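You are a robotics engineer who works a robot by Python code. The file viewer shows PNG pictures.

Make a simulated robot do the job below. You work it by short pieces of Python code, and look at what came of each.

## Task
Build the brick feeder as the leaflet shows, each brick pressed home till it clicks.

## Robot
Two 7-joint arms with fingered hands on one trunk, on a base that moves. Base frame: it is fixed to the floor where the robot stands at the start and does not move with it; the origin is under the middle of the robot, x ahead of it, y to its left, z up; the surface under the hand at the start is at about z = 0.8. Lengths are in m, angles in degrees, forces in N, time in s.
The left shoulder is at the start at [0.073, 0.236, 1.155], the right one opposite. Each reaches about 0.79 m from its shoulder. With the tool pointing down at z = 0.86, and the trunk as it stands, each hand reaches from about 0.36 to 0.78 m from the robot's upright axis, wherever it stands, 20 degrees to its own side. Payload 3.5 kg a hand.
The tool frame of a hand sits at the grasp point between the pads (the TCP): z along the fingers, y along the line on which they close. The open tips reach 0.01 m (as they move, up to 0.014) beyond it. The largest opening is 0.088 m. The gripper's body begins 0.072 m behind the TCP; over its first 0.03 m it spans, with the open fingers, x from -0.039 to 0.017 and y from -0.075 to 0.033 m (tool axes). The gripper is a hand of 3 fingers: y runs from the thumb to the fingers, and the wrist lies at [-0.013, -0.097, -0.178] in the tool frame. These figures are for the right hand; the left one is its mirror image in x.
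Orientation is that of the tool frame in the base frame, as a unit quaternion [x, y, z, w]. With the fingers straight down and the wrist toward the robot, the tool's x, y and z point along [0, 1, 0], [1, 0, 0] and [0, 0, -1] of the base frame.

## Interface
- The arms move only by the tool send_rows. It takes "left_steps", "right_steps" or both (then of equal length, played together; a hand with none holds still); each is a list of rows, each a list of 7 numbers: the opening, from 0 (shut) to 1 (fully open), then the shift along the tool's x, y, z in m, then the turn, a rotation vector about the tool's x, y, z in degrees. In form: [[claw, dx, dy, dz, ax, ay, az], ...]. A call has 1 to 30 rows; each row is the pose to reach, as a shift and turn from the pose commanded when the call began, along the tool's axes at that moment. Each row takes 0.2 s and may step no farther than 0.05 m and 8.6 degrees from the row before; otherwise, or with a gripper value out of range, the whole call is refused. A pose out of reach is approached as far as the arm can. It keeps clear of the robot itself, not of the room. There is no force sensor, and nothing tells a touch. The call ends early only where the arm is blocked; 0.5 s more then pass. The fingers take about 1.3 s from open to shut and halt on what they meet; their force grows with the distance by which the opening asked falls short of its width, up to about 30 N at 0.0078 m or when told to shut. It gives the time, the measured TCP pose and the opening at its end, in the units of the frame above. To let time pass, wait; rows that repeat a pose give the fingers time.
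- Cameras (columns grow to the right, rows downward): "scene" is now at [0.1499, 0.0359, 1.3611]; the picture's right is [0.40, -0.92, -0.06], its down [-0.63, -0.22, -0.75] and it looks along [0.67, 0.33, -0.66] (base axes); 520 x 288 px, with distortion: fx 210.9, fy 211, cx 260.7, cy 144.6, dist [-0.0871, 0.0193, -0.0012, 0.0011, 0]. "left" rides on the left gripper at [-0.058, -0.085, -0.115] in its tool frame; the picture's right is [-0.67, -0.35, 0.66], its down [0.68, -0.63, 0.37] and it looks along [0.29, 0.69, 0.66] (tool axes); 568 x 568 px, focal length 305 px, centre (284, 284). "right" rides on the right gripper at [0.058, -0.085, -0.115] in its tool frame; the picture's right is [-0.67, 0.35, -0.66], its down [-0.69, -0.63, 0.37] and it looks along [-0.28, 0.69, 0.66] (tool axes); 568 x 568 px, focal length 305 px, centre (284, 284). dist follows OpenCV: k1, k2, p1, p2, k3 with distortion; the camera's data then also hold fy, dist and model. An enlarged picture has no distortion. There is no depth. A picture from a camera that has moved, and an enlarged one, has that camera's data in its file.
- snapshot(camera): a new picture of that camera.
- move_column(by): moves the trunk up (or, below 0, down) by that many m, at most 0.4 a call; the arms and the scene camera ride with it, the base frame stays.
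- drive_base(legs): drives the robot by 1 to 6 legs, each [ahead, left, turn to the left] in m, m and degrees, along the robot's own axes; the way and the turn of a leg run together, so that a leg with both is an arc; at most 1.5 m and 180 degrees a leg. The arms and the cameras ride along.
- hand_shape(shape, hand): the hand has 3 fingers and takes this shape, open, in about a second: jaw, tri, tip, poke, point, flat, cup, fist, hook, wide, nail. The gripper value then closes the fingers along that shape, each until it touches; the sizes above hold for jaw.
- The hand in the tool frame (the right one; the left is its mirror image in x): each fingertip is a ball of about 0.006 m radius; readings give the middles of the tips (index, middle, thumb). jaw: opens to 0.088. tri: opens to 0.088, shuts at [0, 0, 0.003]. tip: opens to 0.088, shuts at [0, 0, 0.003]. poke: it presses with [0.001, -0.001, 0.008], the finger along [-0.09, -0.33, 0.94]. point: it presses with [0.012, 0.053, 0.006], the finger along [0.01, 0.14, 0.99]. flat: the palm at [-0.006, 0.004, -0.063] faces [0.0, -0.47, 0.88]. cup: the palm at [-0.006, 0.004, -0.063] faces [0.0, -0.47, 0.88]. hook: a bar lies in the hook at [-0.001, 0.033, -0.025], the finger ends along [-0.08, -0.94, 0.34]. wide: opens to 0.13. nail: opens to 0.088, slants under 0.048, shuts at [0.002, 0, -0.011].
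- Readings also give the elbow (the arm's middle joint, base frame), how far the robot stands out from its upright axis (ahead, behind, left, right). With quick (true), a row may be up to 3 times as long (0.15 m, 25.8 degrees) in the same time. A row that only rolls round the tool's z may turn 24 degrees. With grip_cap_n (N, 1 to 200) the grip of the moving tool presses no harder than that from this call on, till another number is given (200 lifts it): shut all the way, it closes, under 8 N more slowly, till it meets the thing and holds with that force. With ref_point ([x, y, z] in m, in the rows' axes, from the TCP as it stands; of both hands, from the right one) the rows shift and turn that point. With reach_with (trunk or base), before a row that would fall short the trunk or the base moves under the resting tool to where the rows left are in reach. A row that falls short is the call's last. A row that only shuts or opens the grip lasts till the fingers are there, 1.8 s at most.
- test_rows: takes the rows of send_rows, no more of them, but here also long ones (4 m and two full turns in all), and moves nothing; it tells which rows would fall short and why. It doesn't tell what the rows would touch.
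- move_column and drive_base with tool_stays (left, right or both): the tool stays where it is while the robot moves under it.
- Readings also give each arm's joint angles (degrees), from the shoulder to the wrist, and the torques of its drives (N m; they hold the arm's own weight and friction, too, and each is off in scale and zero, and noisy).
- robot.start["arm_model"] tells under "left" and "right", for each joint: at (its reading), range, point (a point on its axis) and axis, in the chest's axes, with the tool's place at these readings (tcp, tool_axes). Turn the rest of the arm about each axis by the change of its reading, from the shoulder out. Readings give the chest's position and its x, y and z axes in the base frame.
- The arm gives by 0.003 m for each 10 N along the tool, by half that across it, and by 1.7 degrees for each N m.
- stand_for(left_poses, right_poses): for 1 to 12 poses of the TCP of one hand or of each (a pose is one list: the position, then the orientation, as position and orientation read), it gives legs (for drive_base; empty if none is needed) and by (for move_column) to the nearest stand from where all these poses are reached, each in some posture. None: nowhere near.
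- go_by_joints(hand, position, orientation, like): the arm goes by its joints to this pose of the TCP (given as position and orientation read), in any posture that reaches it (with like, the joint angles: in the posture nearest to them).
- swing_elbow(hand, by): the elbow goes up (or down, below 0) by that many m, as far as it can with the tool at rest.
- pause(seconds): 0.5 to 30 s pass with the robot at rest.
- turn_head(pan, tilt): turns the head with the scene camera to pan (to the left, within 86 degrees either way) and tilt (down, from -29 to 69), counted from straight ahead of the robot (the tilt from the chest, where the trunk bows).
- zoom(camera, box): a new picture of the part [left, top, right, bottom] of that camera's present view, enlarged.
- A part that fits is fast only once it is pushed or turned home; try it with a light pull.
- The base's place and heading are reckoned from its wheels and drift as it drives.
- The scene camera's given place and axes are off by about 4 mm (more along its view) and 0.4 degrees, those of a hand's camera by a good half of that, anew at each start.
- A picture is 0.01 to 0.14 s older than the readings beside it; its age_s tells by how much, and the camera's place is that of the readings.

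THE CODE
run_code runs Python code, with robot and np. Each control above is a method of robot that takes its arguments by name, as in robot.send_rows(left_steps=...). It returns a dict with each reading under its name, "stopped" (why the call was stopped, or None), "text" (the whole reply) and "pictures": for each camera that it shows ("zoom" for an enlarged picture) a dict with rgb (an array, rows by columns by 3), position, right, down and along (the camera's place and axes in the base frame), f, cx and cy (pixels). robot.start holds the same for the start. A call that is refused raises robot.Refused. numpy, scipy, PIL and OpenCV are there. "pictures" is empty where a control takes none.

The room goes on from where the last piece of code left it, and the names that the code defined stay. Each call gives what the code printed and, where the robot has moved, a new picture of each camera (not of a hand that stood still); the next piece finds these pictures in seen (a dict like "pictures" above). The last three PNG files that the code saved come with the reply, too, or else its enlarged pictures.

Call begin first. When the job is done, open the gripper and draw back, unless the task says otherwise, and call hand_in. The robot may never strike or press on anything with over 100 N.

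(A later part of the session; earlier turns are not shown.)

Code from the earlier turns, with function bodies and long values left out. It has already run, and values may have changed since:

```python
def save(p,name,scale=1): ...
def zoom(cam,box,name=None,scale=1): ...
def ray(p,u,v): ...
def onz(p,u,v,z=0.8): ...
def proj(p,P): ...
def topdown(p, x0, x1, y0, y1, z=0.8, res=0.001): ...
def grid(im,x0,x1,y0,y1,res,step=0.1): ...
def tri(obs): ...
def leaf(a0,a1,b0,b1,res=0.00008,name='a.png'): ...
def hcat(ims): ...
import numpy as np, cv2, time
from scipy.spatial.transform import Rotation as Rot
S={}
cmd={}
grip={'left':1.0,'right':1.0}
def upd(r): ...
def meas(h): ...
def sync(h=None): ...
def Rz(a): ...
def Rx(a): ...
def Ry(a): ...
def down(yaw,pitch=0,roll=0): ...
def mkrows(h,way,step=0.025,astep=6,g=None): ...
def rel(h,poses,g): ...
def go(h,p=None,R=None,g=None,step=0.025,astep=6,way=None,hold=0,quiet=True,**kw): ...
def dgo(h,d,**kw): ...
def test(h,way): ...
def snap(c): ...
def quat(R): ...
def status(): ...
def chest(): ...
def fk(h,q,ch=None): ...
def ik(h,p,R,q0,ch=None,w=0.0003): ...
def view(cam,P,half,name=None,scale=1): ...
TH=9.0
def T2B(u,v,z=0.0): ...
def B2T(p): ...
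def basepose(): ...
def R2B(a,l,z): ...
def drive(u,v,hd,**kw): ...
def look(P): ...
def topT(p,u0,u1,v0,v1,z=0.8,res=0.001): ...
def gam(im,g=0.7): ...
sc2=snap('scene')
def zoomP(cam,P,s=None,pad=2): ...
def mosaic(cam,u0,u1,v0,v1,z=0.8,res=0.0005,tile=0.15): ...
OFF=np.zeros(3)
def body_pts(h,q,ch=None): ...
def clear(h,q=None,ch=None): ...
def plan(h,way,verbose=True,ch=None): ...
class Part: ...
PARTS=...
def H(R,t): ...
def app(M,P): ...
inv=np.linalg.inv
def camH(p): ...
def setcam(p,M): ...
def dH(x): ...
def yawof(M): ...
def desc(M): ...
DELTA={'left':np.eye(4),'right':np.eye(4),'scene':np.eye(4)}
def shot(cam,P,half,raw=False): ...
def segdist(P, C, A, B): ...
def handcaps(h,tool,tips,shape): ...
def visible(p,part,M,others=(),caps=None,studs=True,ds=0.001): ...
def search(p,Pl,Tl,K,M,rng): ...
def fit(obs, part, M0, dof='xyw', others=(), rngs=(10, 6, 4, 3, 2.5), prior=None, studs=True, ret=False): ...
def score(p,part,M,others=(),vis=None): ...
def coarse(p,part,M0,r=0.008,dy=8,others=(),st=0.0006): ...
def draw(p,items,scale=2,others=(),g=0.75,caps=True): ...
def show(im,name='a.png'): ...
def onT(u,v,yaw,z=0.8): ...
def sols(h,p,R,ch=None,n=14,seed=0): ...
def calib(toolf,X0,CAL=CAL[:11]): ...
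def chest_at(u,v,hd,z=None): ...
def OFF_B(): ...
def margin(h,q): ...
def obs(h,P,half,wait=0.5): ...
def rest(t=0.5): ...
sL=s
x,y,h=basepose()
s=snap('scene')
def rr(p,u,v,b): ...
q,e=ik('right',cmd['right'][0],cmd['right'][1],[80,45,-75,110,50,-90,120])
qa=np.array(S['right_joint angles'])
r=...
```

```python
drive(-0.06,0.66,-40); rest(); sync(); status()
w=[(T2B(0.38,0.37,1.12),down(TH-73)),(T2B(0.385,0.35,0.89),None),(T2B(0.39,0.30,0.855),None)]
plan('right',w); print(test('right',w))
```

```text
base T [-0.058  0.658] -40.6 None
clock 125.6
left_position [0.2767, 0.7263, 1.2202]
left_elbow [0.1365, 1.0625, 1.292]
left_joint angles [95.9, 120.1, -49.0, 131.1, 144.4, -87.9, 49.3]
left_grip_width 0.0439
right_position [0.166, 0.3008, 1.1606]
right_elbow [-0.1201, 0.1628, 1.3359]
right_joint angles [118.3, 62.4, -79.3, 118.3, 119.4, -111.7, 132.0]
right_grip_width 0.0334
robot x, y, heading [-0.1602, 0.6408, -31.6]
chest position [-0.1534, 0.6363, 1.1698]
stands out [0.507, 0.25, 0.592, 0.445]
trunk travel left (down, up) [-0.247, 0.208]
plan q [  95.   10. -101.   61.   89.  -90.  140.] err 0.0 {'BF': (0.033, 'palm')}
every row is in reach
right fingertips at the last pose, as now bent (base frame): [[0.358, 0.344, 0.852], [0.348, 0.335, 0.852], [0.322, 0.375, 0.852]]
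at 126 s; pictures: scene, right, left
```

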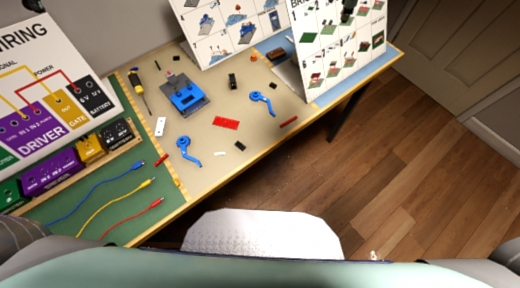

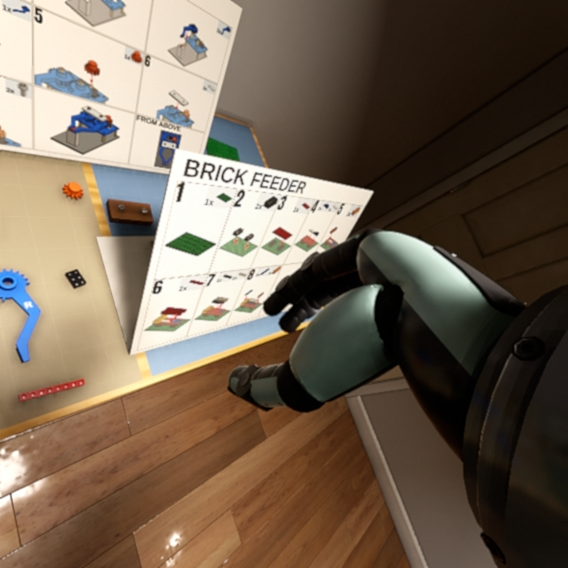

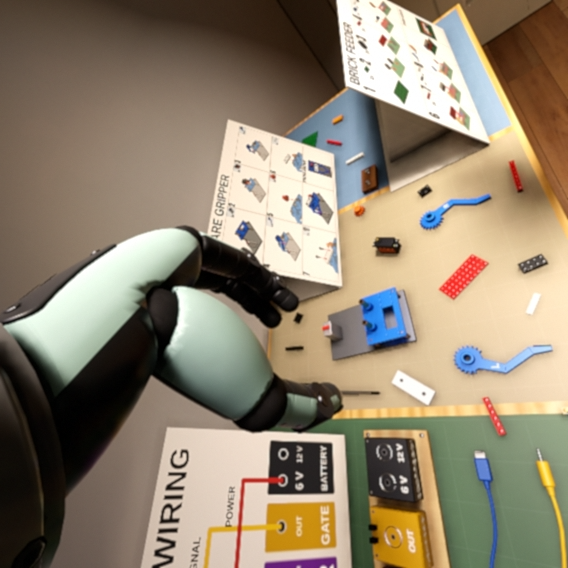

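```python
s=seen['right']; s=setcam(s,camH(s)@DELTA['right'])
print(B2T(onz(s,131,353)),B2T(onz(s,97,237)),B2T(onz(s,76,278,0.808)))
go('right',way=w[:1]); print(clear('right'))
go('right',way=w[1:2]); print(clear('right'),S['right_joint angles'])
p=obs('right',T2B(0.397,0.266,0.805),0.04)
M=coarse(p,PARTS['blkA'],onT(0.397,0.262,17),r=0.014,dy=6,st=0.001)
M,info=fit(p,PARTS['blkA'],M,'xyzw',prior=dict(z=0.0007)); print(desc(M),info)
show(draw(p,[(PARTS['blkA'],M)],g=0.5))
```

```text
[0.2682 0.2126 0.8   ] [0.4586 0.2124 0.8   ] [0.391  0.2567 0.808 ]
{'BF': (0.122, 'fing')}
{'BF': (0.071, 'palm')} [101.4, 9.0, -99.9, 68.3, 96.8, -97.2, 148.9]
T(0.3912 0.2553 0.8000) yawT 16.78 pitch 0.00 roll 0.00 {'n': 84, 'inl': 30, 'rms': 0.44, 'sig': array([0.13, 0.43, 0.47, 0.93])}
at 131 s; pictures: scene, right, a.png
```

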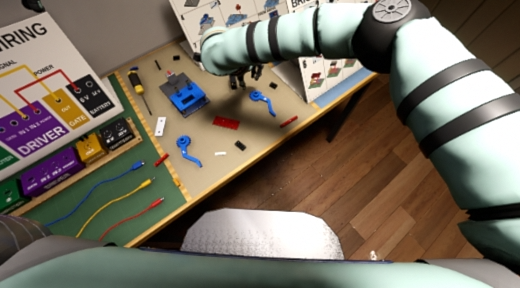

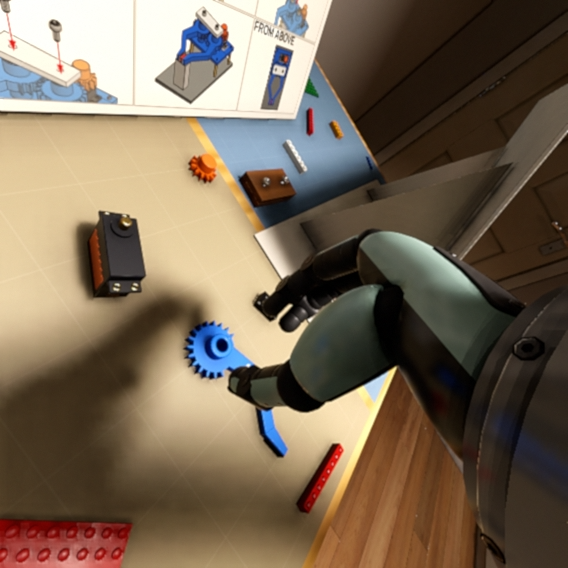

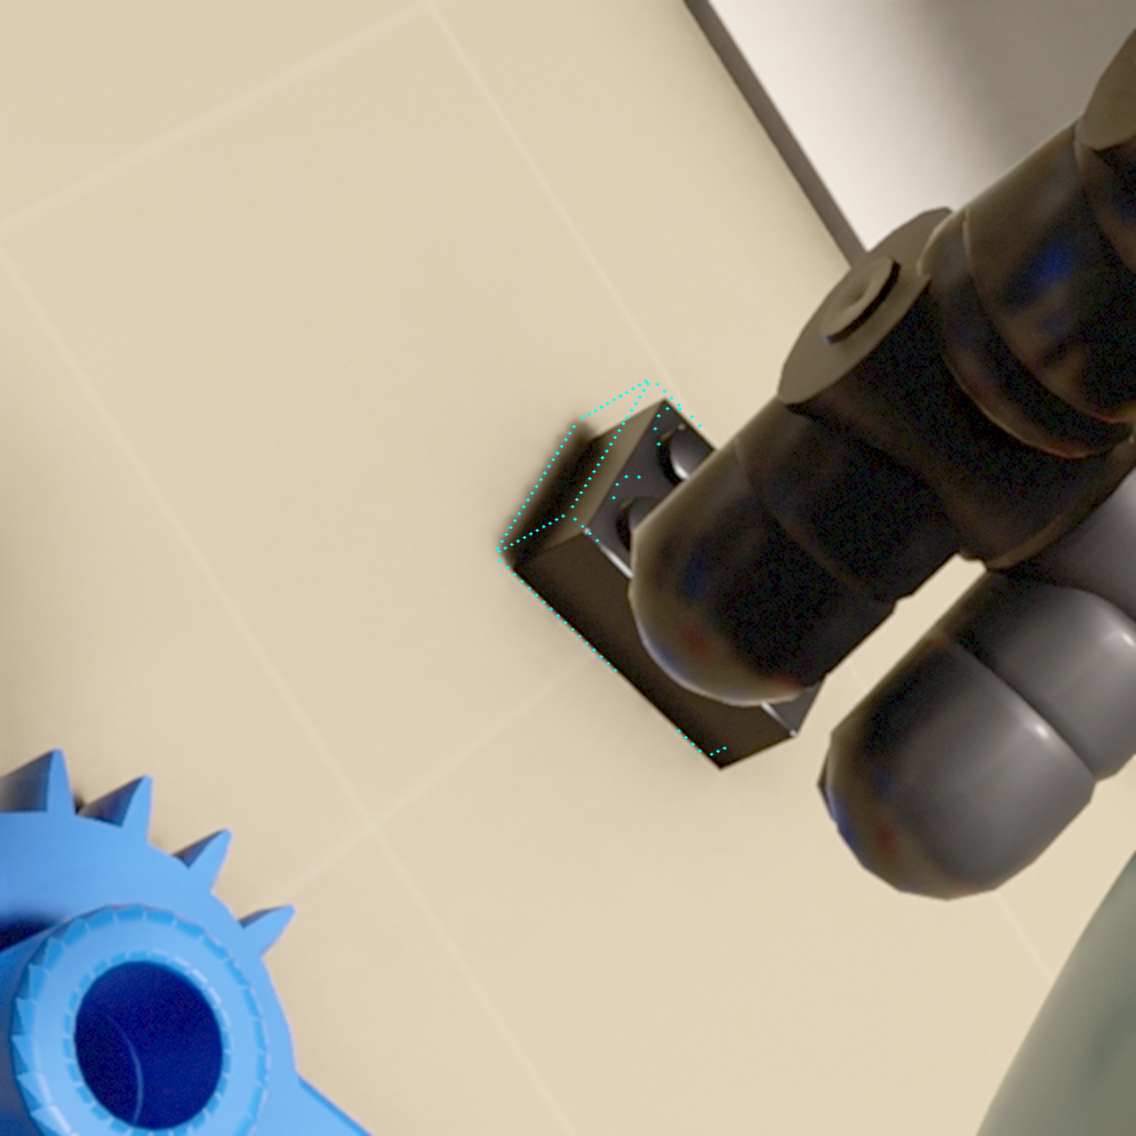

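```python
src=r'''
def prep(p):
    if 'g32' not in p: p['g32']=cv2.GaussianBlur((np.asarray(p['rgb']).astype(np.float32)/255)**0.6*255,(0,0),0.7)
    return p['g32']
def normals(p,Pl,Tl,M):
    uv=proj(p,app(M,Pl)); t=proj(p,app(M,Pl+Tl*1e-4))-uv; t/=np.linalg.norm(t,axis=1)[:,None]+1e-12
    return uv,t,np.stack([-t[:,1],t[:,0]],1)
def response(p,uv,t,n,rng,K=None):
    I=prep(p); s=np.arange(-rng-5,rng+5.01,0.5); prof=0
    for o in (-2,-1,0,1,2):
        X=(uv[:,None]+n[:,None]*s[None,:,None]+t[:,None]*o).astype(np.float32)
        prof=prof+cv2.remap(I,X[...,0],X[...,1],cv2.INTER_LINEAR,borderMode=cv2.BORDER_REPLICATE)/5
    d=prof[:,4:]-prof[:,:-4]; s=s[2:-2]
    e=d[:,7:-7]-0.5*(d[:,14:]+d[:,:-14])
    return s[7:-7],np.minimum(np.linalg.norm(e,axis=2),np.linalg.norm(d[:,7:-7],axis=2))
def search(p,Pl,Tl,K,M,rng):
    uv,t,n=normals(p,Pl,Tl,M); s,g=response(p,uv,t,n,rng)
    gw=np.sqrt(g)*np.exp(-0.5*(s/(1.0*rng))**2); 
    lm=np.zeros_like(g,bool); lm[:,1:-1]=(g[:,1:-1]>=g[:,:-2])&(g[:,1:-1]>=g[:,2:])
    k=np.clip((gw*lm).argmax(1),1,len(s)-2); r=np.arange(len(k))
    a,b,c=g[r,k-1],g[r,k],g[r,k+1]
    off=np.clip(0.5*(a-c)/np.minimum(a-2*b+c,-1e-6),-1,1)
    w=np.clip((b-2.0)/12,0,1)*lm[r,k]*np.choose(K,[1,0.8,0.5,0.6])
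    return uv+n*(s[k]+0.5*off)[:,None],n,w
def emap(p,sig):
    key='em%g'%sig
    if key not in p:
        I=prep(p); Hh,W=I.shape[:2]; X,Y=np.meshgrid(np.arange(W,dtype=np.float32),np.arange(Hh,dtype=np.float32)); out=[]
        for a in np.arange(12)*np.pi/12:
            n=np.array([np.cos(a),np.sin(a)]); t=np.array([-n[1],n[0]])
            sh=lambda J,v:cv2.remap(J,X+np.float32(v[0]),Y+np.float32(v[1]),cv2.INTER_LINEAR,borderMode=cv2.BORDER_REPLICATE)
            J=(sh(I,-2*t)+I+sh(I,2*t))/3; d=sh(J,n)-sh(J,-n); e=d-0.5*(sh(d,3.5*n)+sh(d,-3.5*n))
            g=np.minimum(np.linalg.norm(e,axis=2),np.linalg.norm(d,axis=2)); g=np.sqrt(np.clip(g-2,0,40)/40).astype(np.float32)
            out.append(cv2.GaussianBlur(g,(0,0),sig))
        p[key]=np.array(out)
    return p[key]
def fscore(p,part,M,others=()):
    Pl,Tl,K=visible(p,part,M,others); uv,t,n=normals(p,Pl,Tl,M); s,g=response(p,uv,t,n,1.0)
    w=np.choose(K,[1,0.8,0.5,0.6]); return float((w*np.sqrt(np.clip(g.max(1)-2,0,40)/40)).sum()/w.sum())
def cands(p,part,M0,r,dy,others=(),top=5,studs=False):
    pxm=p['f']/((M0[:3,3]-p['position'])@p['along']); st=2.0/pxm; E=emap(p,2.0); Hh,W=E.shape[1:]
    Pl,Tl,K=visible(p,part,M0,others,studs=studs,ds=0.0015); w=np.choose(K,[1,0.8,0.5,0.6]); g=np.arange(-r,r+1e-9,st); G=np.stack(np.meshgrid(g,g,indexing='ij'),-1).reshape(-1,2); out=[]
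    da=max(0.7,np.degrees(3/pxm/part.a))
    for a in np.arange(-np.ceil(dy/da),np.ceil(dy/da)+0.1)*da:
        M=H(Rz(a)@M0[:3,:3],M0[:3,3]); uv,t,n=normals(p,Pl,Tl,M); P=app(M,Pl)
        ob=np.round(np.arctan2(n[:,1],n[:,0])/(np.pi/12)).astype(int)%12
        Q=(P[None]+np.c_[G,np.zeros(len(G))][:,None]).reshape(-1,3); U=np.round(proj(p,Q)).astype(int).reshape(len(G),len(P),2)
        sc=(E[ob[None],np.clip(U[...,1],0,Hh-1),np.clip(U[...,0],0,W-1)]*w).sum(1)/w.sum()
        for i in np.argsort(-sc)[:60]: out.append((sc[i],a,G[i]))
    out.sort(key=lambda o:-o[0]); res=[]
    for s,a,d in out:
        if all(np.linalg.norm(d-d2)>4/pxm or abs(a-a2)>1.6*da for _,a2,d2 in res): res.append((s,a,d))
        if len(res)>=top: break
    return [H(Rz(a)@M0[:3,:3],M0[:3,3]+[d[0],d[1],0]) for s,a,d in res]
def locate(p,part,M0,r=0.003,dy=3,dof='xyzw',prior=None,others=(),top=4,verbose=True,studs=False):
    prior=dict(z=0.0006) if prior is None else prior; best=None; ss=[]
    for Mc in cands(p,part,M0,r,dy,others,top,studs):
        try: M,info=fit(p,part,Mc,dof,others,rngs=(4,3,2.5,2),prior=prior)
        except Exception as e: continue
        s=fscore(p,part,M,others); ss.append(round(s,2))
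        if best is None or s>best[0]: best=(s,M,info)
    if verbose: print(part.name,desc(best[1]),best[2],ss)
    return best[1]
'''
open('lib8.py','w').write(src); exec(src)
OFF[:]=[-0.006,-0.015,0]
t=time.time(); M=locate(p,PARTS['blkA'],M,r=0.005,dy=5); print(time.time()-t)
i1=draw(p,[(PARTS['blkA'],M)],1,g=0.5)
go('right',M[:3,3]+T2B(-0.004,0.012,0.04),down(yawof(M)-90)); print(clear('right'))
p=obs('right',M[:3,3],0.025); M=locate(p,PARTS['blkA'],M)
show(draw(p,[(PARTS['blkA'],M)],g=0.5))
```

```text
blkA T(0.3895 0.2547 0.7999) yawT 16.82 pitch 0.00 roll 0.00 {'n': 81, 'inl': 70, 'rms': 0.63, 'sig': array([0.08, 0.37, 0.39, 0.61])} [0.87, 0.87, 0.87, 0.87]
1.2876007556915283
{'BF': (0.027, 'palm')}
blkA T(0.3895 0.2543 0.8000) yawT 16.72 pitch 0.00 roll 0.00 {'n': 213, 'inl': 181, 'rms': 0.67, 'sig': array([0.04, 0.21, 0.27, 0.28])} [0.78, 0.78, 0.78, 0.78]
at 133 s; pictures: scene, right, a.png
```

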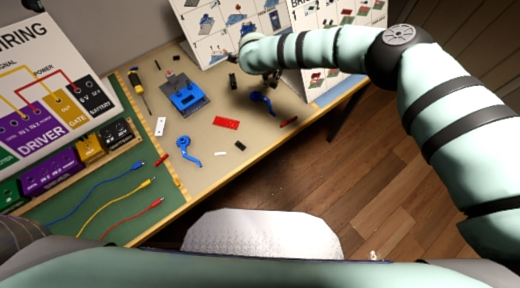

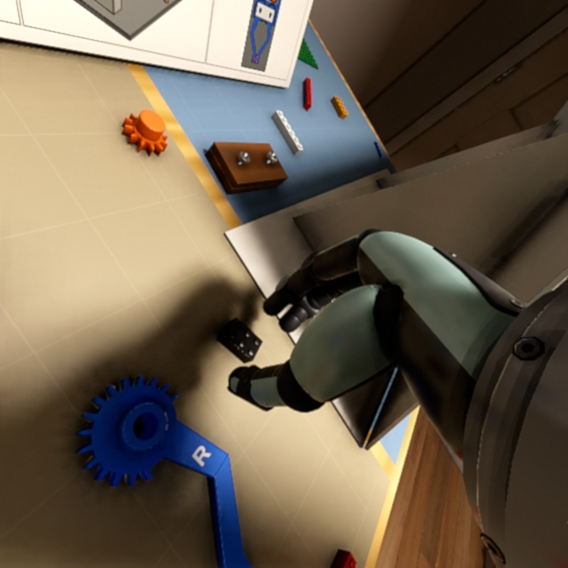

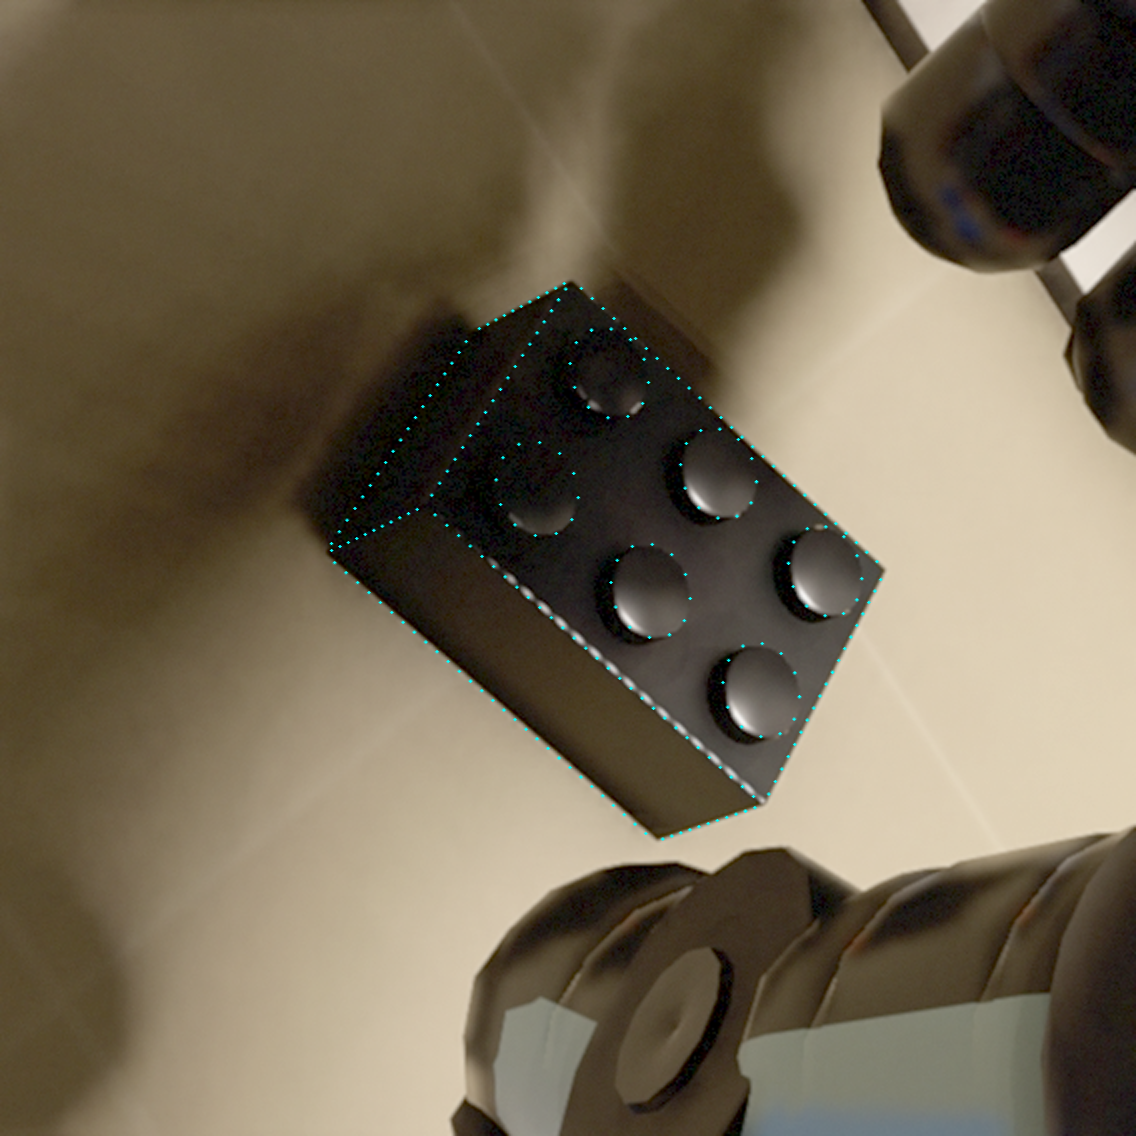

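```python
src=r'''
W={}   # world poses of parts (current odometry)
def Gp(yaw,off,pitch=0): return H(down(yaw,pitch),off)   # tool pose in part frame
def steer(h,p,Tdes,**kw):
    T=p['tool']; c=p['cmd']; dR=Tdes[:3,:3]@T[:3,:3].T
    return go(h,c[0]+Tdes[:3,3]-T[:3,3],dR@c[1],**kw)
def relstr(M):
    e=Rot.from_matrix(M[:3,:3]).as_rotvec(degrees=True); return 'mm %s deg %s'%(np.round(M[:3,3]*1000,2),np.round(e,2))
def geterr(M,T,G): 
    A=inv(M)@T; return H(A[:3,:3]@G[:3,:3].T,A[:3,3]-G[:3,3])
def approach(h,name,G,p,heights=(0.012,0.0),half=None,others=()):
    part=PARTS[name]; half=half or max(0.025,part.a+0.012)
    for dz in heights:
        Td=W[name]@G; Td[2,3]+=dz
        if not steer(h,p,Td,step=0.01): break
        p=obs(h,W[name][:3,3],half); W[name]=locate(p,part,W[name],r=0.002,dy=1.5,top=3,others=others)
        print('  dz',dz,'err',relstr(geterr(W[name],p['tool'],G)),clear(h))
    return p
def tq(h='right',n=4):
    o=[]
    for i in range(n): rest(0.5); o.append(S[h+'_joint torques'])
    return np.mean(o,0)
def jac(h):
    q=np.array(S[h+'_joint angles'],float); p0,Ra,_=fk(h,q); J=[]
    for i in range(7):
        d=q.copy(); d[i]+=0.1; p1,R1,_=fk(h,d); J.append(np.r_[p1-p0,Rot.from_matrix(R1@Ra.T).as_rotvec()]/np.radians(0.1))
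    return np.array(J).T
def force(h,t,t0):
    J=jac(h)[:3]; w=np.array([1,1,1,1,2,2,2.]); return np.linalg.lstsq(J.T*w[:,None],(np.array(t)-t0)*w,rcond=None)[0]
'''
open('lib9.py','w').write(src); exec(src)
W['blkA']=M; G=Gp(-90,[0.0015,0,0.0108])
p=approach('right','blkA',G,p)
print(S['right_fingertips'],S['right_grip_width'])
show(draw(p,[(PARTS['blkA'],W['blkA'])],g=0.5))
```

```text
blkA T(0.3888 0.2543 0.8000) yawT 16.73 pitch 0.00 roll 0.00 {'n': 176, 'inl': 155, 'rms': 0.61, 'sig': array([0.04, 0.21, 0.27, 0.24])} [0.81, 0.81, 0.81]
  dz 0.012 err mm [-0.16 -0.32 11.31] deg [ 0.13  0.11 -0.14] {'BF': (0.031, 'palm')}
blkA T(0.3883 0.2541 0.7998) yawT 16.77 pitch 0.00 roll 0.00 {'n': 169, 'inl': 151, 'rms': 0.72, 'sig': array([0.04, 0.25, 0.31, 0.25])} [0.8, 0.8, 0.8]
  dz 0.0 err mm [0.01 1.24 0.06] deg [ 0.07  0.1  -0.19] {'BF': (0.037, 'palm')}
[[0.0047, 0.023, 0.0028], [-0.0091, 0.0233, 0.0036], [0.0002, -0.0238, 0.003]] 0.0334
at 135 s; pictures: scene, right, a.png
```

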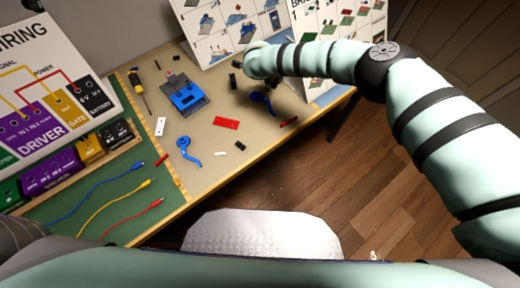

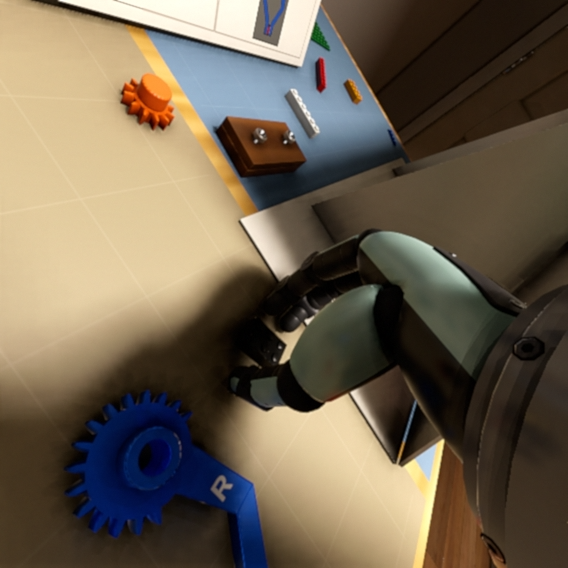

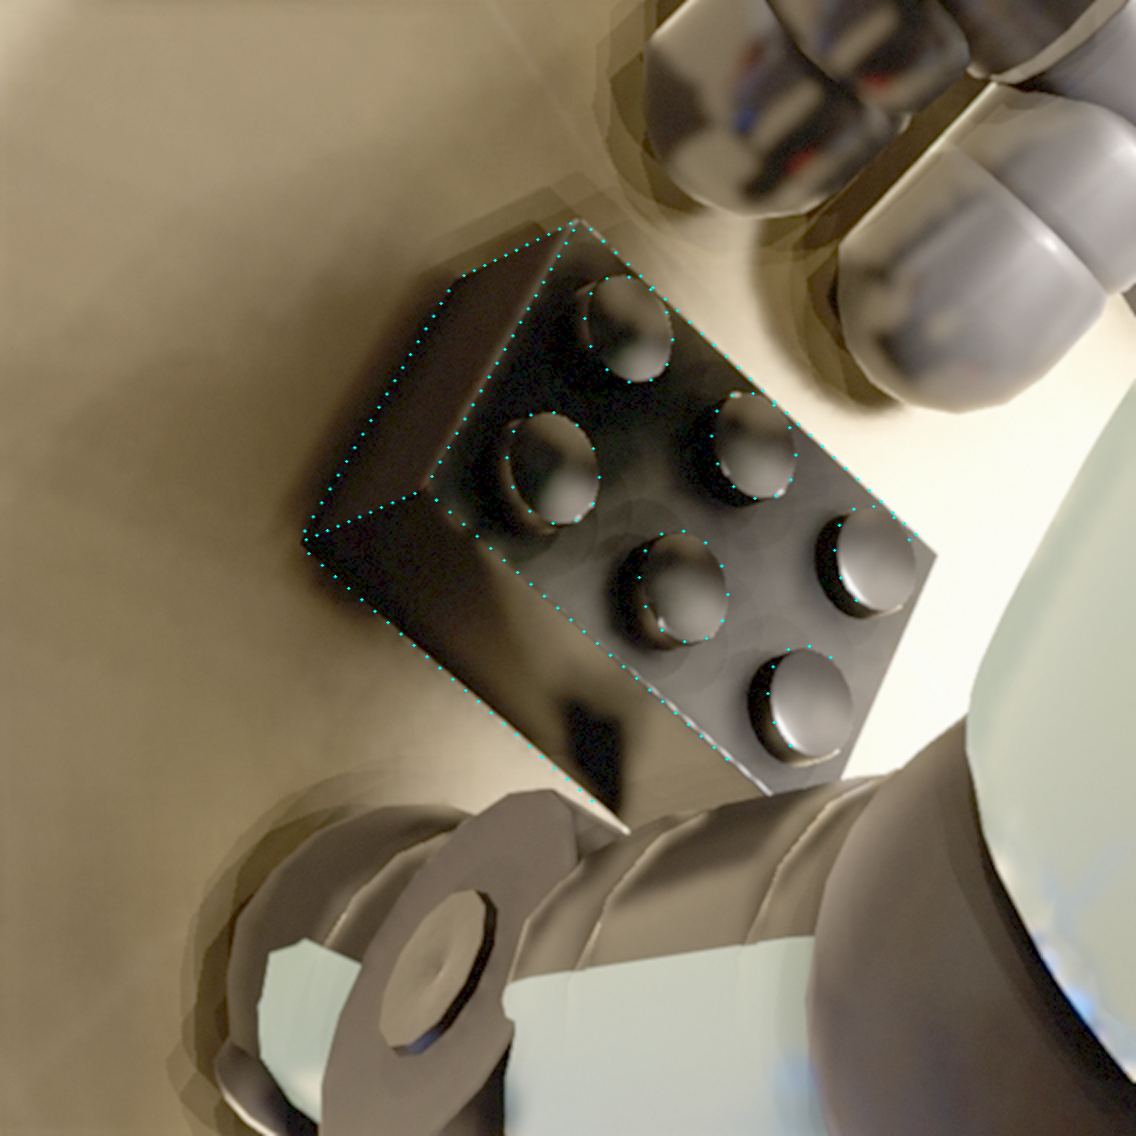

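```python
s6=open('lib6.py').read().replace("(b+[0,0,-0.008],np.array([0,-0.04,-0.085]),0.0165)","(b+[0,0,-0.014],np.array([0,-0.04,-0.085]),0.015)"); open('lib6.py','w').write(s6)
i0=s6.index('def handcaps'); i1=s6.index('def visible'); exec(s6[i0:i1])
src=r'''
HELD={}
def inhand(h,name,p,r=0.0015,others=(),pr=None,verbose=True):
    part=PARTS[name]; M0=p['tool']@HELD[h]
    M=locate(p,part,M0,r=r,dy=1.5,dof='xyzrpw',prior=pr or dict(z=0.0008,r=0.06,p=0.06),others=others,top=3,verbose=verbose)
    HELD[h]=inv(p['tool'])@M
    return M
def heldstr(h,G): return relstr(inv(G)@inv(HELD[h])) 
'''
open('lib10.py','w').write(src); exec(src)
steer('right',p,W['blkA']@G)
go('right',g=0.0,hold=2,grip_cap_n=8)
p=obs('right',W['blkA'][:3,3],0.025); print(S['right_grip_width'],S['right_fingertips'])
HELD['right']=inv(p['tool'])@W['blkA']; M=inhand('right','blkA',p); i1=draw(p,[(PARTS['blkA'],M)],1,g=0.5)
print(relstr(HELD['right']@G))
dgo('right',[0,0,0.02],step=0.008)
p=obs('right',cmd['right'][0]-[0,0,0.006],0.025); M=inhand('right','blkA',p); i2=draw(p,[(PARTS['blkA'],M)],1,g=0.5)
print(relstr(HELD['right']@G),S['right_grip_width'],S['right_fingertips'])
show(hcat([i1,i2]))
```

```text
0.0101 [[0.0048, 0.0119, 0.0032], [-0.0096, 0.0098, 0.0042], [0.0003, -0.0129, 0.0036]]
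blkA T(0.3877 0.2536 0.7998) yawT 13.66 pitch 0.31 roll -0.16 {'n': 83, 'inl': 40, 'rms': 0.71, 'sig': array([0.11, 0.5 , 0.52, 1.15, 0.86, 0.7 ])} [0.39, 0.39, 0.37]
mm [-1.9  -1.09 -0.27] deg [ 0.11 -0.44  3.41]
blkA T(0.3871 0.2543 0.8200) yawT 8.66 pitch -0.01 roll 0.29 {'n': 73, 'inl': 32, 'rms': 0.69, 'sig': array([0.13, 0.47, 0.5 , 0.85, 0.88, 0.98])} [0.35, 0.35, 0.35]
mm [-2.15 -0.91 -0.27] deg [ 0.63 -0.19  8.42] 0.0098 [[0.0055, 0.0102, 0.004], [-0.0096, 0.0098, 0.0042], [0.0009, -0.0138, 0.004]]
at 140 s; pictures: scene, right, a.png
```

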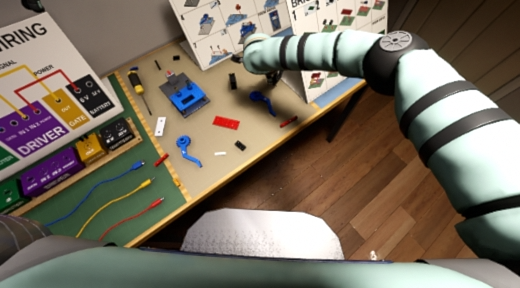

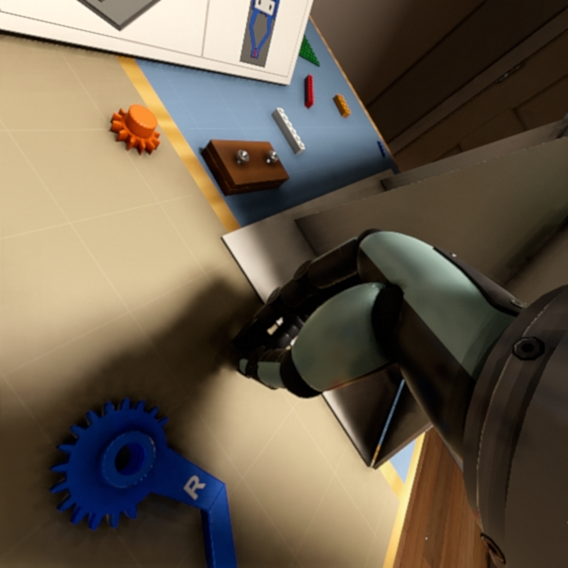

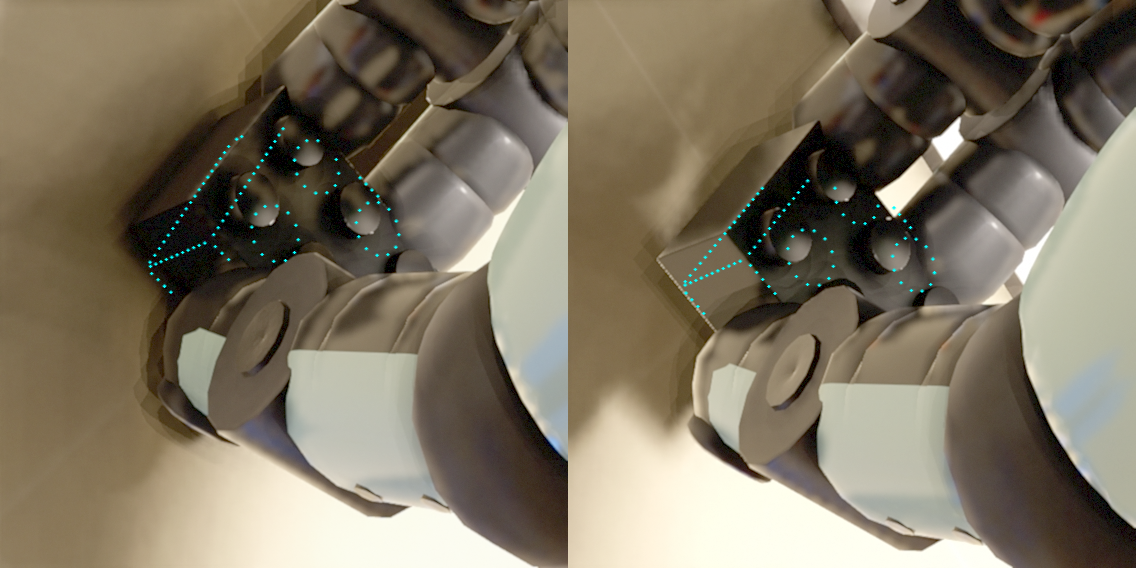

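```python
M0=p['tool']@inv(G)
M=locate(p,PARTS['blkA'],M0,r=0.004,dy=14,dof='xyzrpw',prior=dict(z=0.0008,r=0.06,p=0.06),top=8,studs=True)
HELD['right']=inv(p['tool'])@M; print(relstr(HELD['right']@G))
print(app(inv(HELD['right']),p['tips'])*1000)
show(draw(p,[(PARTS['blkA'],M)],2,g=0.5,caps=False))
```

```text
blkA T(0.3904 0.2551 0.8197) yawT 8.25 pitch -2.99 roll 0.94 {'n': 89, 'inl': 70, 'rms': 0.56, 'sig': array([0.11, 0.47, 0.48, 0.91, 0.55, 0.43])} [0.82, 0.83, 0.83, 0.84, 0.82, 0.82, 0.75, 0.79]
mm [ 0.64 -0.67 -0.08] deg [1.05 2.84 8.82]
[[  7.7714 -10.0854   6.6414]
 [ -7.2028 -12.0008   7.2019]
 [ -0.456   12.9245   6.5262]]
at 140 s; pictures: a.png
```

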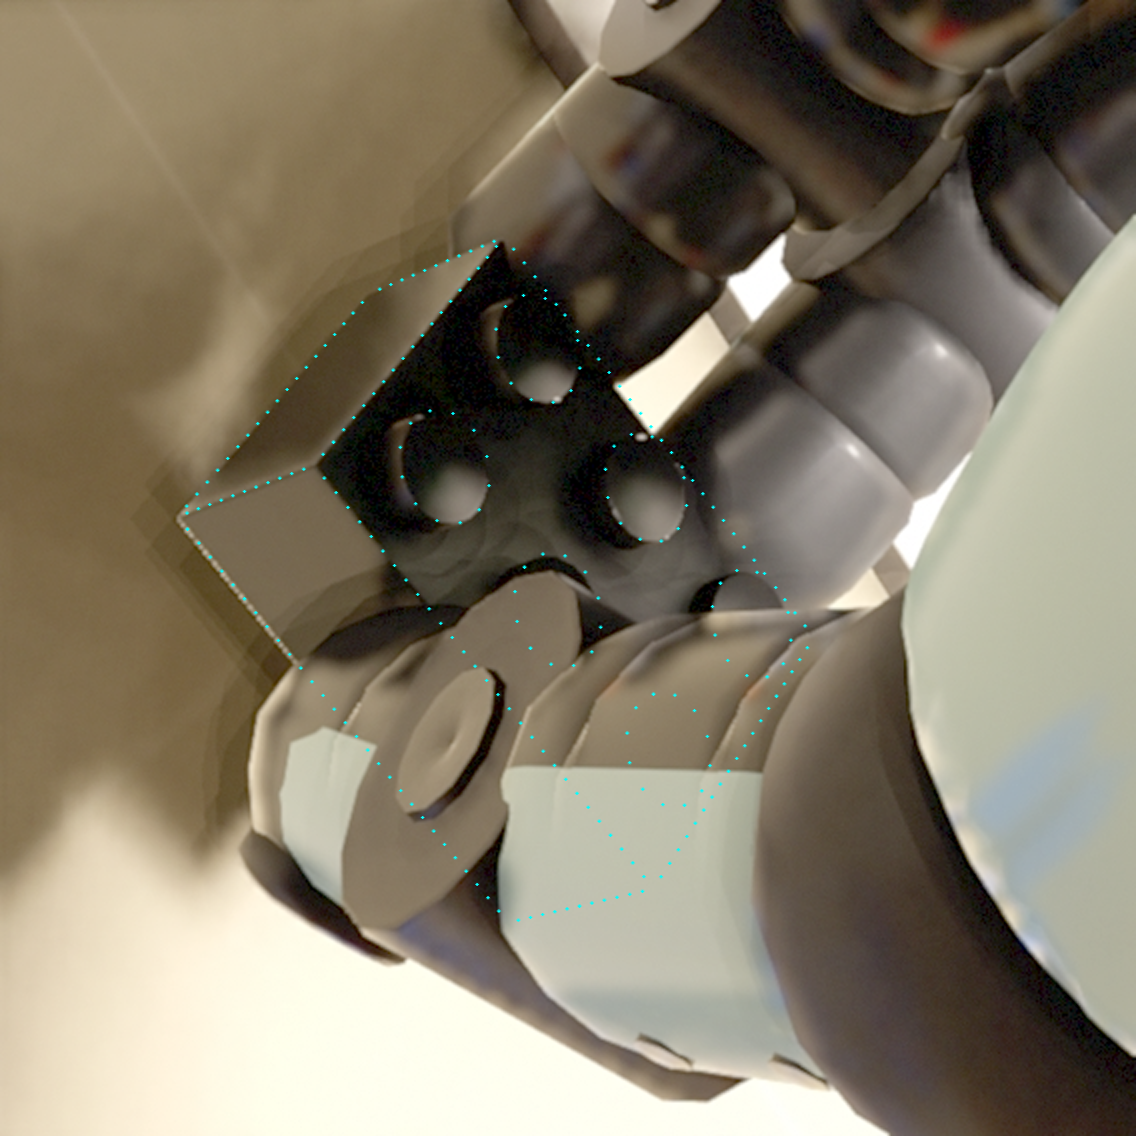

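```python
def travel(h='right',yaw=-10):
    x,y,hd=basepose(); p=cmd[h][0].copy(); p[2]=1.16
    w=[(p,None),(R2B(0.46,-0.12,1.16),down(hd+yaw))]
    q,e,worst=plan(h,w)
    if min([v[0] for v in worst.values()]+[1])<0.015: print('too close'); return False
    return go(h,way=w)
def route(pts):
    for u,v,hd in pts: drive(u+OFF[0],v+OFF[1],hd)
    rest(); sync()
w=[(cmd['right'][0]+T2B(0,0.03,0.03),None),(cmd['right'][0]+T2B(0,0.09,0.08),down(TH-65))]
plan('right',w); go('right',way=w)
if travel():
    print(clear('right'))
    route([(-0.15,0.62,0),(-0.15,-0.56,55)])
    status(); look(T2B(0.6,-0.15,0.8))
```

```text
plan q [102.  14. -97.  73.  92. -94. 140.] err 0.0 {'BF': (0.03, 'palm')}
plan q [ 116.   64.  -78.  118.  116. -108.  124.] err 0.0 {'BF': (0.075, 'palm')}
{}
base T [-0.1532  0.6021] 0.5 None
base T [-0.157  -0.5464] 56.9 None
clock 157.3
left_position [-0.2108, -0.1425, 1.2189]
left_elbow [-0.5268, -0.3261, 1.2932]
left_joint angles [95.7, 120.1, -49.1, 131.2, 144.3, -87.7, 49.2]
left_grip_width 0.0439
right_position [0.2269, -0.1945, 1.1584]
right_elbow [0.4045, -0.4692, 1.3341]
right_joint angles [117.5, 64.2, -79.4, 119.0, 116.0, -106.6, 124.3]
right_grip_width 0.0101
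robot x, y, heading [-0.0696, -0.5642, 65.8]
chest position [-0.0687, -0.5574, 1.1711]
stands out [0.501, 0.258, 0.592, 0.454]
trunk travel left (down, up) [-0.248, 0.207]
at 159 s; pictures: scene, right, left
```

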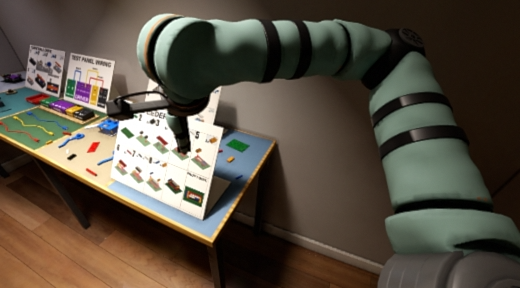

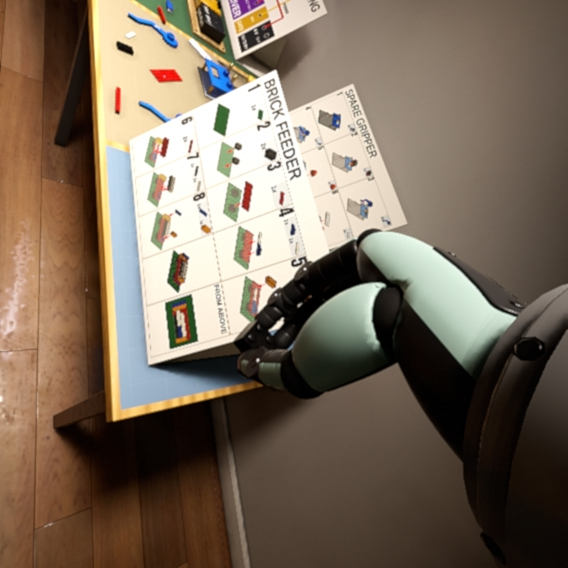

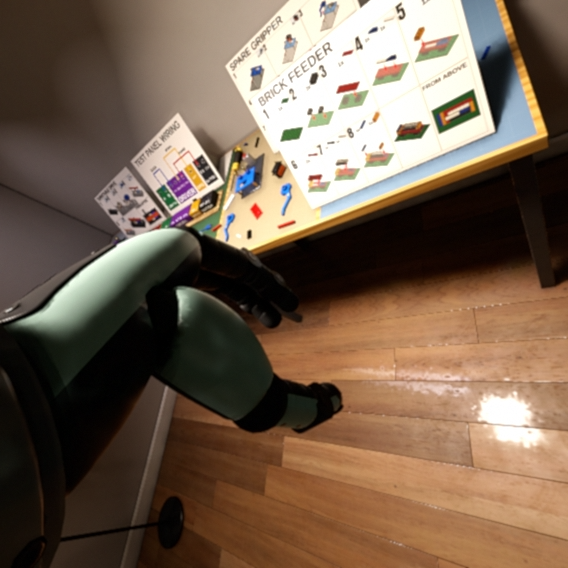

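```python
src=r'''
def Tp(u,v,z=0.0): return T2B(u+OFF[0],v+OFF[1],z)
def pT(p): return B2T(p)-OFF
def onT(u,v,yaw,z=0.8): return H(Rz(yaw+TH),Tp(u,v,z))
def desc(M):
    t=pT(M[:3,3]); e=Rot.from_matrix(M[:3,:3]).as_euler('ZYX',degrees=True)
    return 'T(%.4f %.4f %.4f) yawT %.2f pitch %.2f roll %.2f'%(t[0],t[1],t[2],e[0]-TH,e[1],e[2])
def register(Pb,Pt):
    global TH
    Pb=np.array(Pb)[:,:2]; Pt=np.array(Pt)[:,:2]; a=Pb-Pb.mean(0); b=Pt-Pt.mean(0)
    TH=float(np.degrees(np.arctan2((b[:,0]*a[:,1]-b[:,1]*a[:,0]).sum(),(a*b).sum())))
    OFF[:2]=B2T(np.r_[Pb.mean(0),0])[:2]-Pt.mean(0); print('TH',round(TH,2),'OFF',OFF)
def regpart(M,u,v,yaw):
    global TH
    TH=float(yawof(M)-yaw); TH=(TH+90)%180-90; OFF[:2]=B2T(M[:3,3])[:2]-[u,v]; print('TH',round(TH,2),'OFF',OFF)
def where():
    x,y,h=basepose(); return pT([x,y,0])[:2],round(h-TH,1)
def cal(s,cam): return setcam(s,camH(s)@DELTA[cam])
'''
open('lib11.py','w').write(src); exec(src)
s=cal(seen['right'],'right')
Pb=[onz(s,148,365),onz(s,130,138),onz(s,107,421)]
print([B2T(x) for x in Pb])
register(Pb,[(0.276,-0.193),(0.275,0.228),(0.225,-0.256)]); print([pT(x) for x in Pb],where())
print('leg',pT(onz(s,55,428,0)),pT(onz(s,54,415,0)),'wall skirting',pT(onz(s,222,480,0)),pT(onz(s,232,565,0)))
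l=seen['left']; print('leg',pT(onz(l,541,287,0)),pT(onz(l,555,284,0)))
B=(0.2,0.9,-0.35,0.2)
sc=snap('scene'); Bo=(B[0]+OFF[0],B[1]+OFF[0],B[2]+OFF[1],B[3]+OFF[1])
show(grid(gam(mosaic('scene',*Bo,res=0.0008,tile=0.3)),*B,0.0008,0.05))
```

```text
[array([ 0.2648, -0.1818,  0.8   ]), array([0.2591, 0.2514, 0.8   ]), array([ 0.2086, -0.2479,  0.8   ])]
TH 9.3 OFF [-0.0148  0.013   0.    ]
[array([ 0.2786, -0.1962,  0.8   ]), array([0.2753, 0.2371, 0.8   ]), array([ 0.2221, -0.2619,  0.8   ])] (array([-0.145 , -0.5585]), 56.5)
leg [ 0.2718 -0.2425  0.    ] [ 0.2685 -0.2029  0.    ] wall skirting [ 0.8277 -0.5752  0.    ] [ 0.8233 -0.8598  0.    ]
leg [ 0.2765 -0.198   0.    ] [ 0.2809 -0.237   0.    ]
at 159 s; pictures: a.png
```

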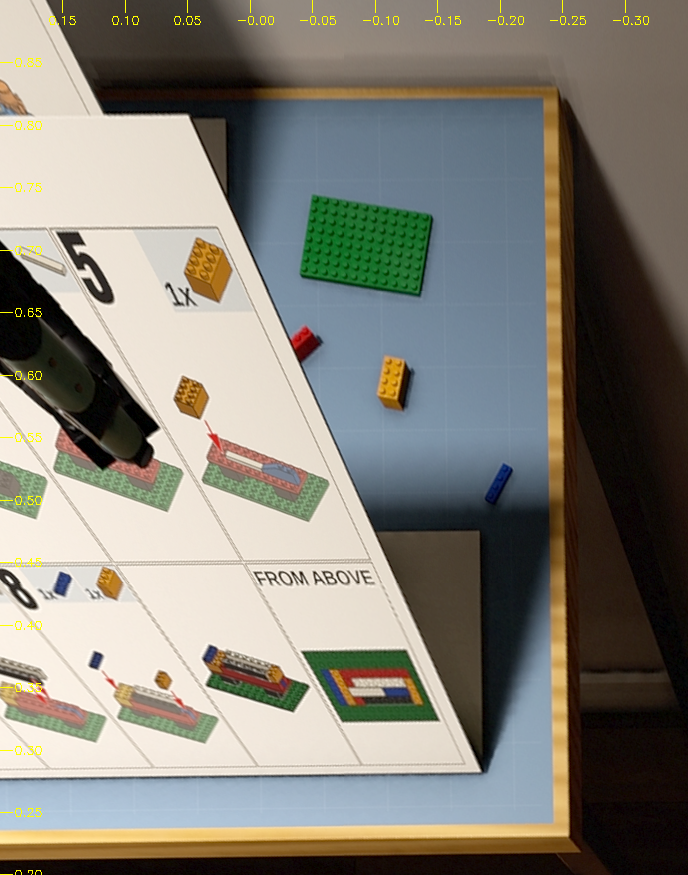

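```python
route([(0.18,-0.555,55)]); print(where(),clear('right'),clear('left'))
w=[(Tp(0.62,-0.2,1.12),down(TH+70)),(Tp(0.66,-0.16,0.92),down(TH+81))]
plan('right',w); print(test('right',w)); look(Tp(0.66,-0.12,0.8))
```

```text
base T [ 0.164 -0.542] 54.9 None
(array([ 0.1788, -0.555 ]), 54.9) {'BF': (0.149, 'thumb'), 'wall': (0.11, 'upper')} {}
plan q [ 74.  55. -71.  88.  81. -56.  45.] err 0.0 {'wall': (0.071, 'upper'), 'BF': (0.134, 'cam'), 'SG': (0.112, 'palm')}
every row is in reach
right fingertips at the last pose, as now bent (base frame): [[0.655, -0.03, 0.916], [0.669, -0.033, 0.916], [0.66, -0.055, 0.916]]
at 163 s; pictures: scene, right, left
```

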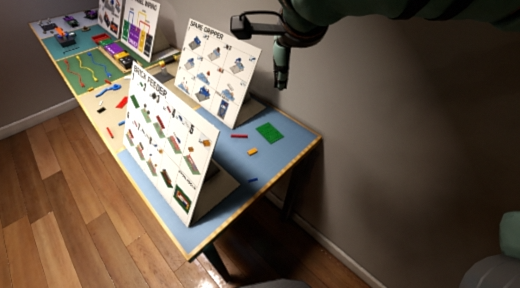

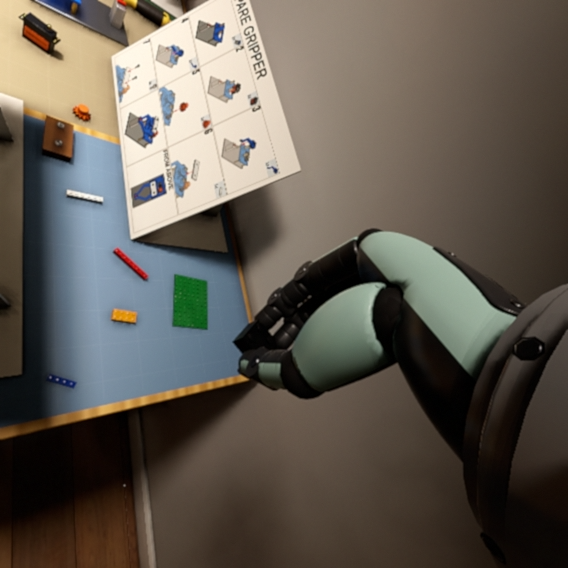

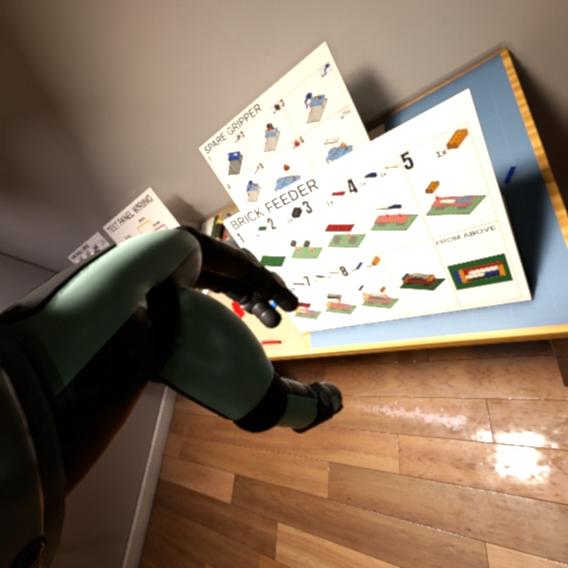

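```python
src=r'''
def gosafe(h,way,lim=0.02,chunk=5,**kw):
    q,e,worst=plan(h,way)
    if min([v[0] for v in worst.values()]+[1])<lim-0.005: print('plan too close'); return False
    poses=mkrows(h,way,0.025,6); wr={}
    while poses:
        ch=poses[:chunk]; poses=poses[chunk:]
        if not go(h,way=ch,step=0.03,astep=7,**kw): return False
        c=clear(h)
        for k,v in c.items():
            if v[0]<wr.get(k,(9,))[0]: wr[k]=v
        if min([v[0] for v in c.values()]+[1])<lim: print('HALT close',c,S[h+'_joint angles']); return False
    print('arrived q',S[h+'_joint angles'],wr); return True
'''
open('lib12.py','w').write(src); exec(src)
if gosafe('right',w+[(Tp(0.725,-0.12,0.875),down(TH+81))]):
    p=obs('right',Tp(0.692,-0.109,0.803),0.075)
    M=locate(p,PARTS['base'],onT(0.692,-0.109,-99),r=0.02,dy=2,prior=dict(z=0.002),top=3)
    show(draw(p,[(PARTS['base'],M)]))
```

```text
plan q [ 72.  43. -68.  59.  91. -50.  17.] err 0.0 {'wall': (0.033, 'wrist'), 'BF': (0.134, 'cam'), 'SG': (0.072, 'palm')}
arrived q [71.4, 44.3, -65.9, 60.9, 89.8, -51.1, 19.0] {'wall': (0.033, 'wrist'), 'BF': (0.138, 'cam'), 'SG': (0.075, 'palm')}
base T(0.6963 -0.1027 0.8005) yawT -99.12 pitch 0.00 roll 0.00 {'n': 1537, 'inl': 1399, 'rms': 0.61, 'sig': array([0.04, 0.07, 0.15, 0.06])} [0.81, 0.81, 0.81]
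at 170 s; pictures: scene, right, a.png
```

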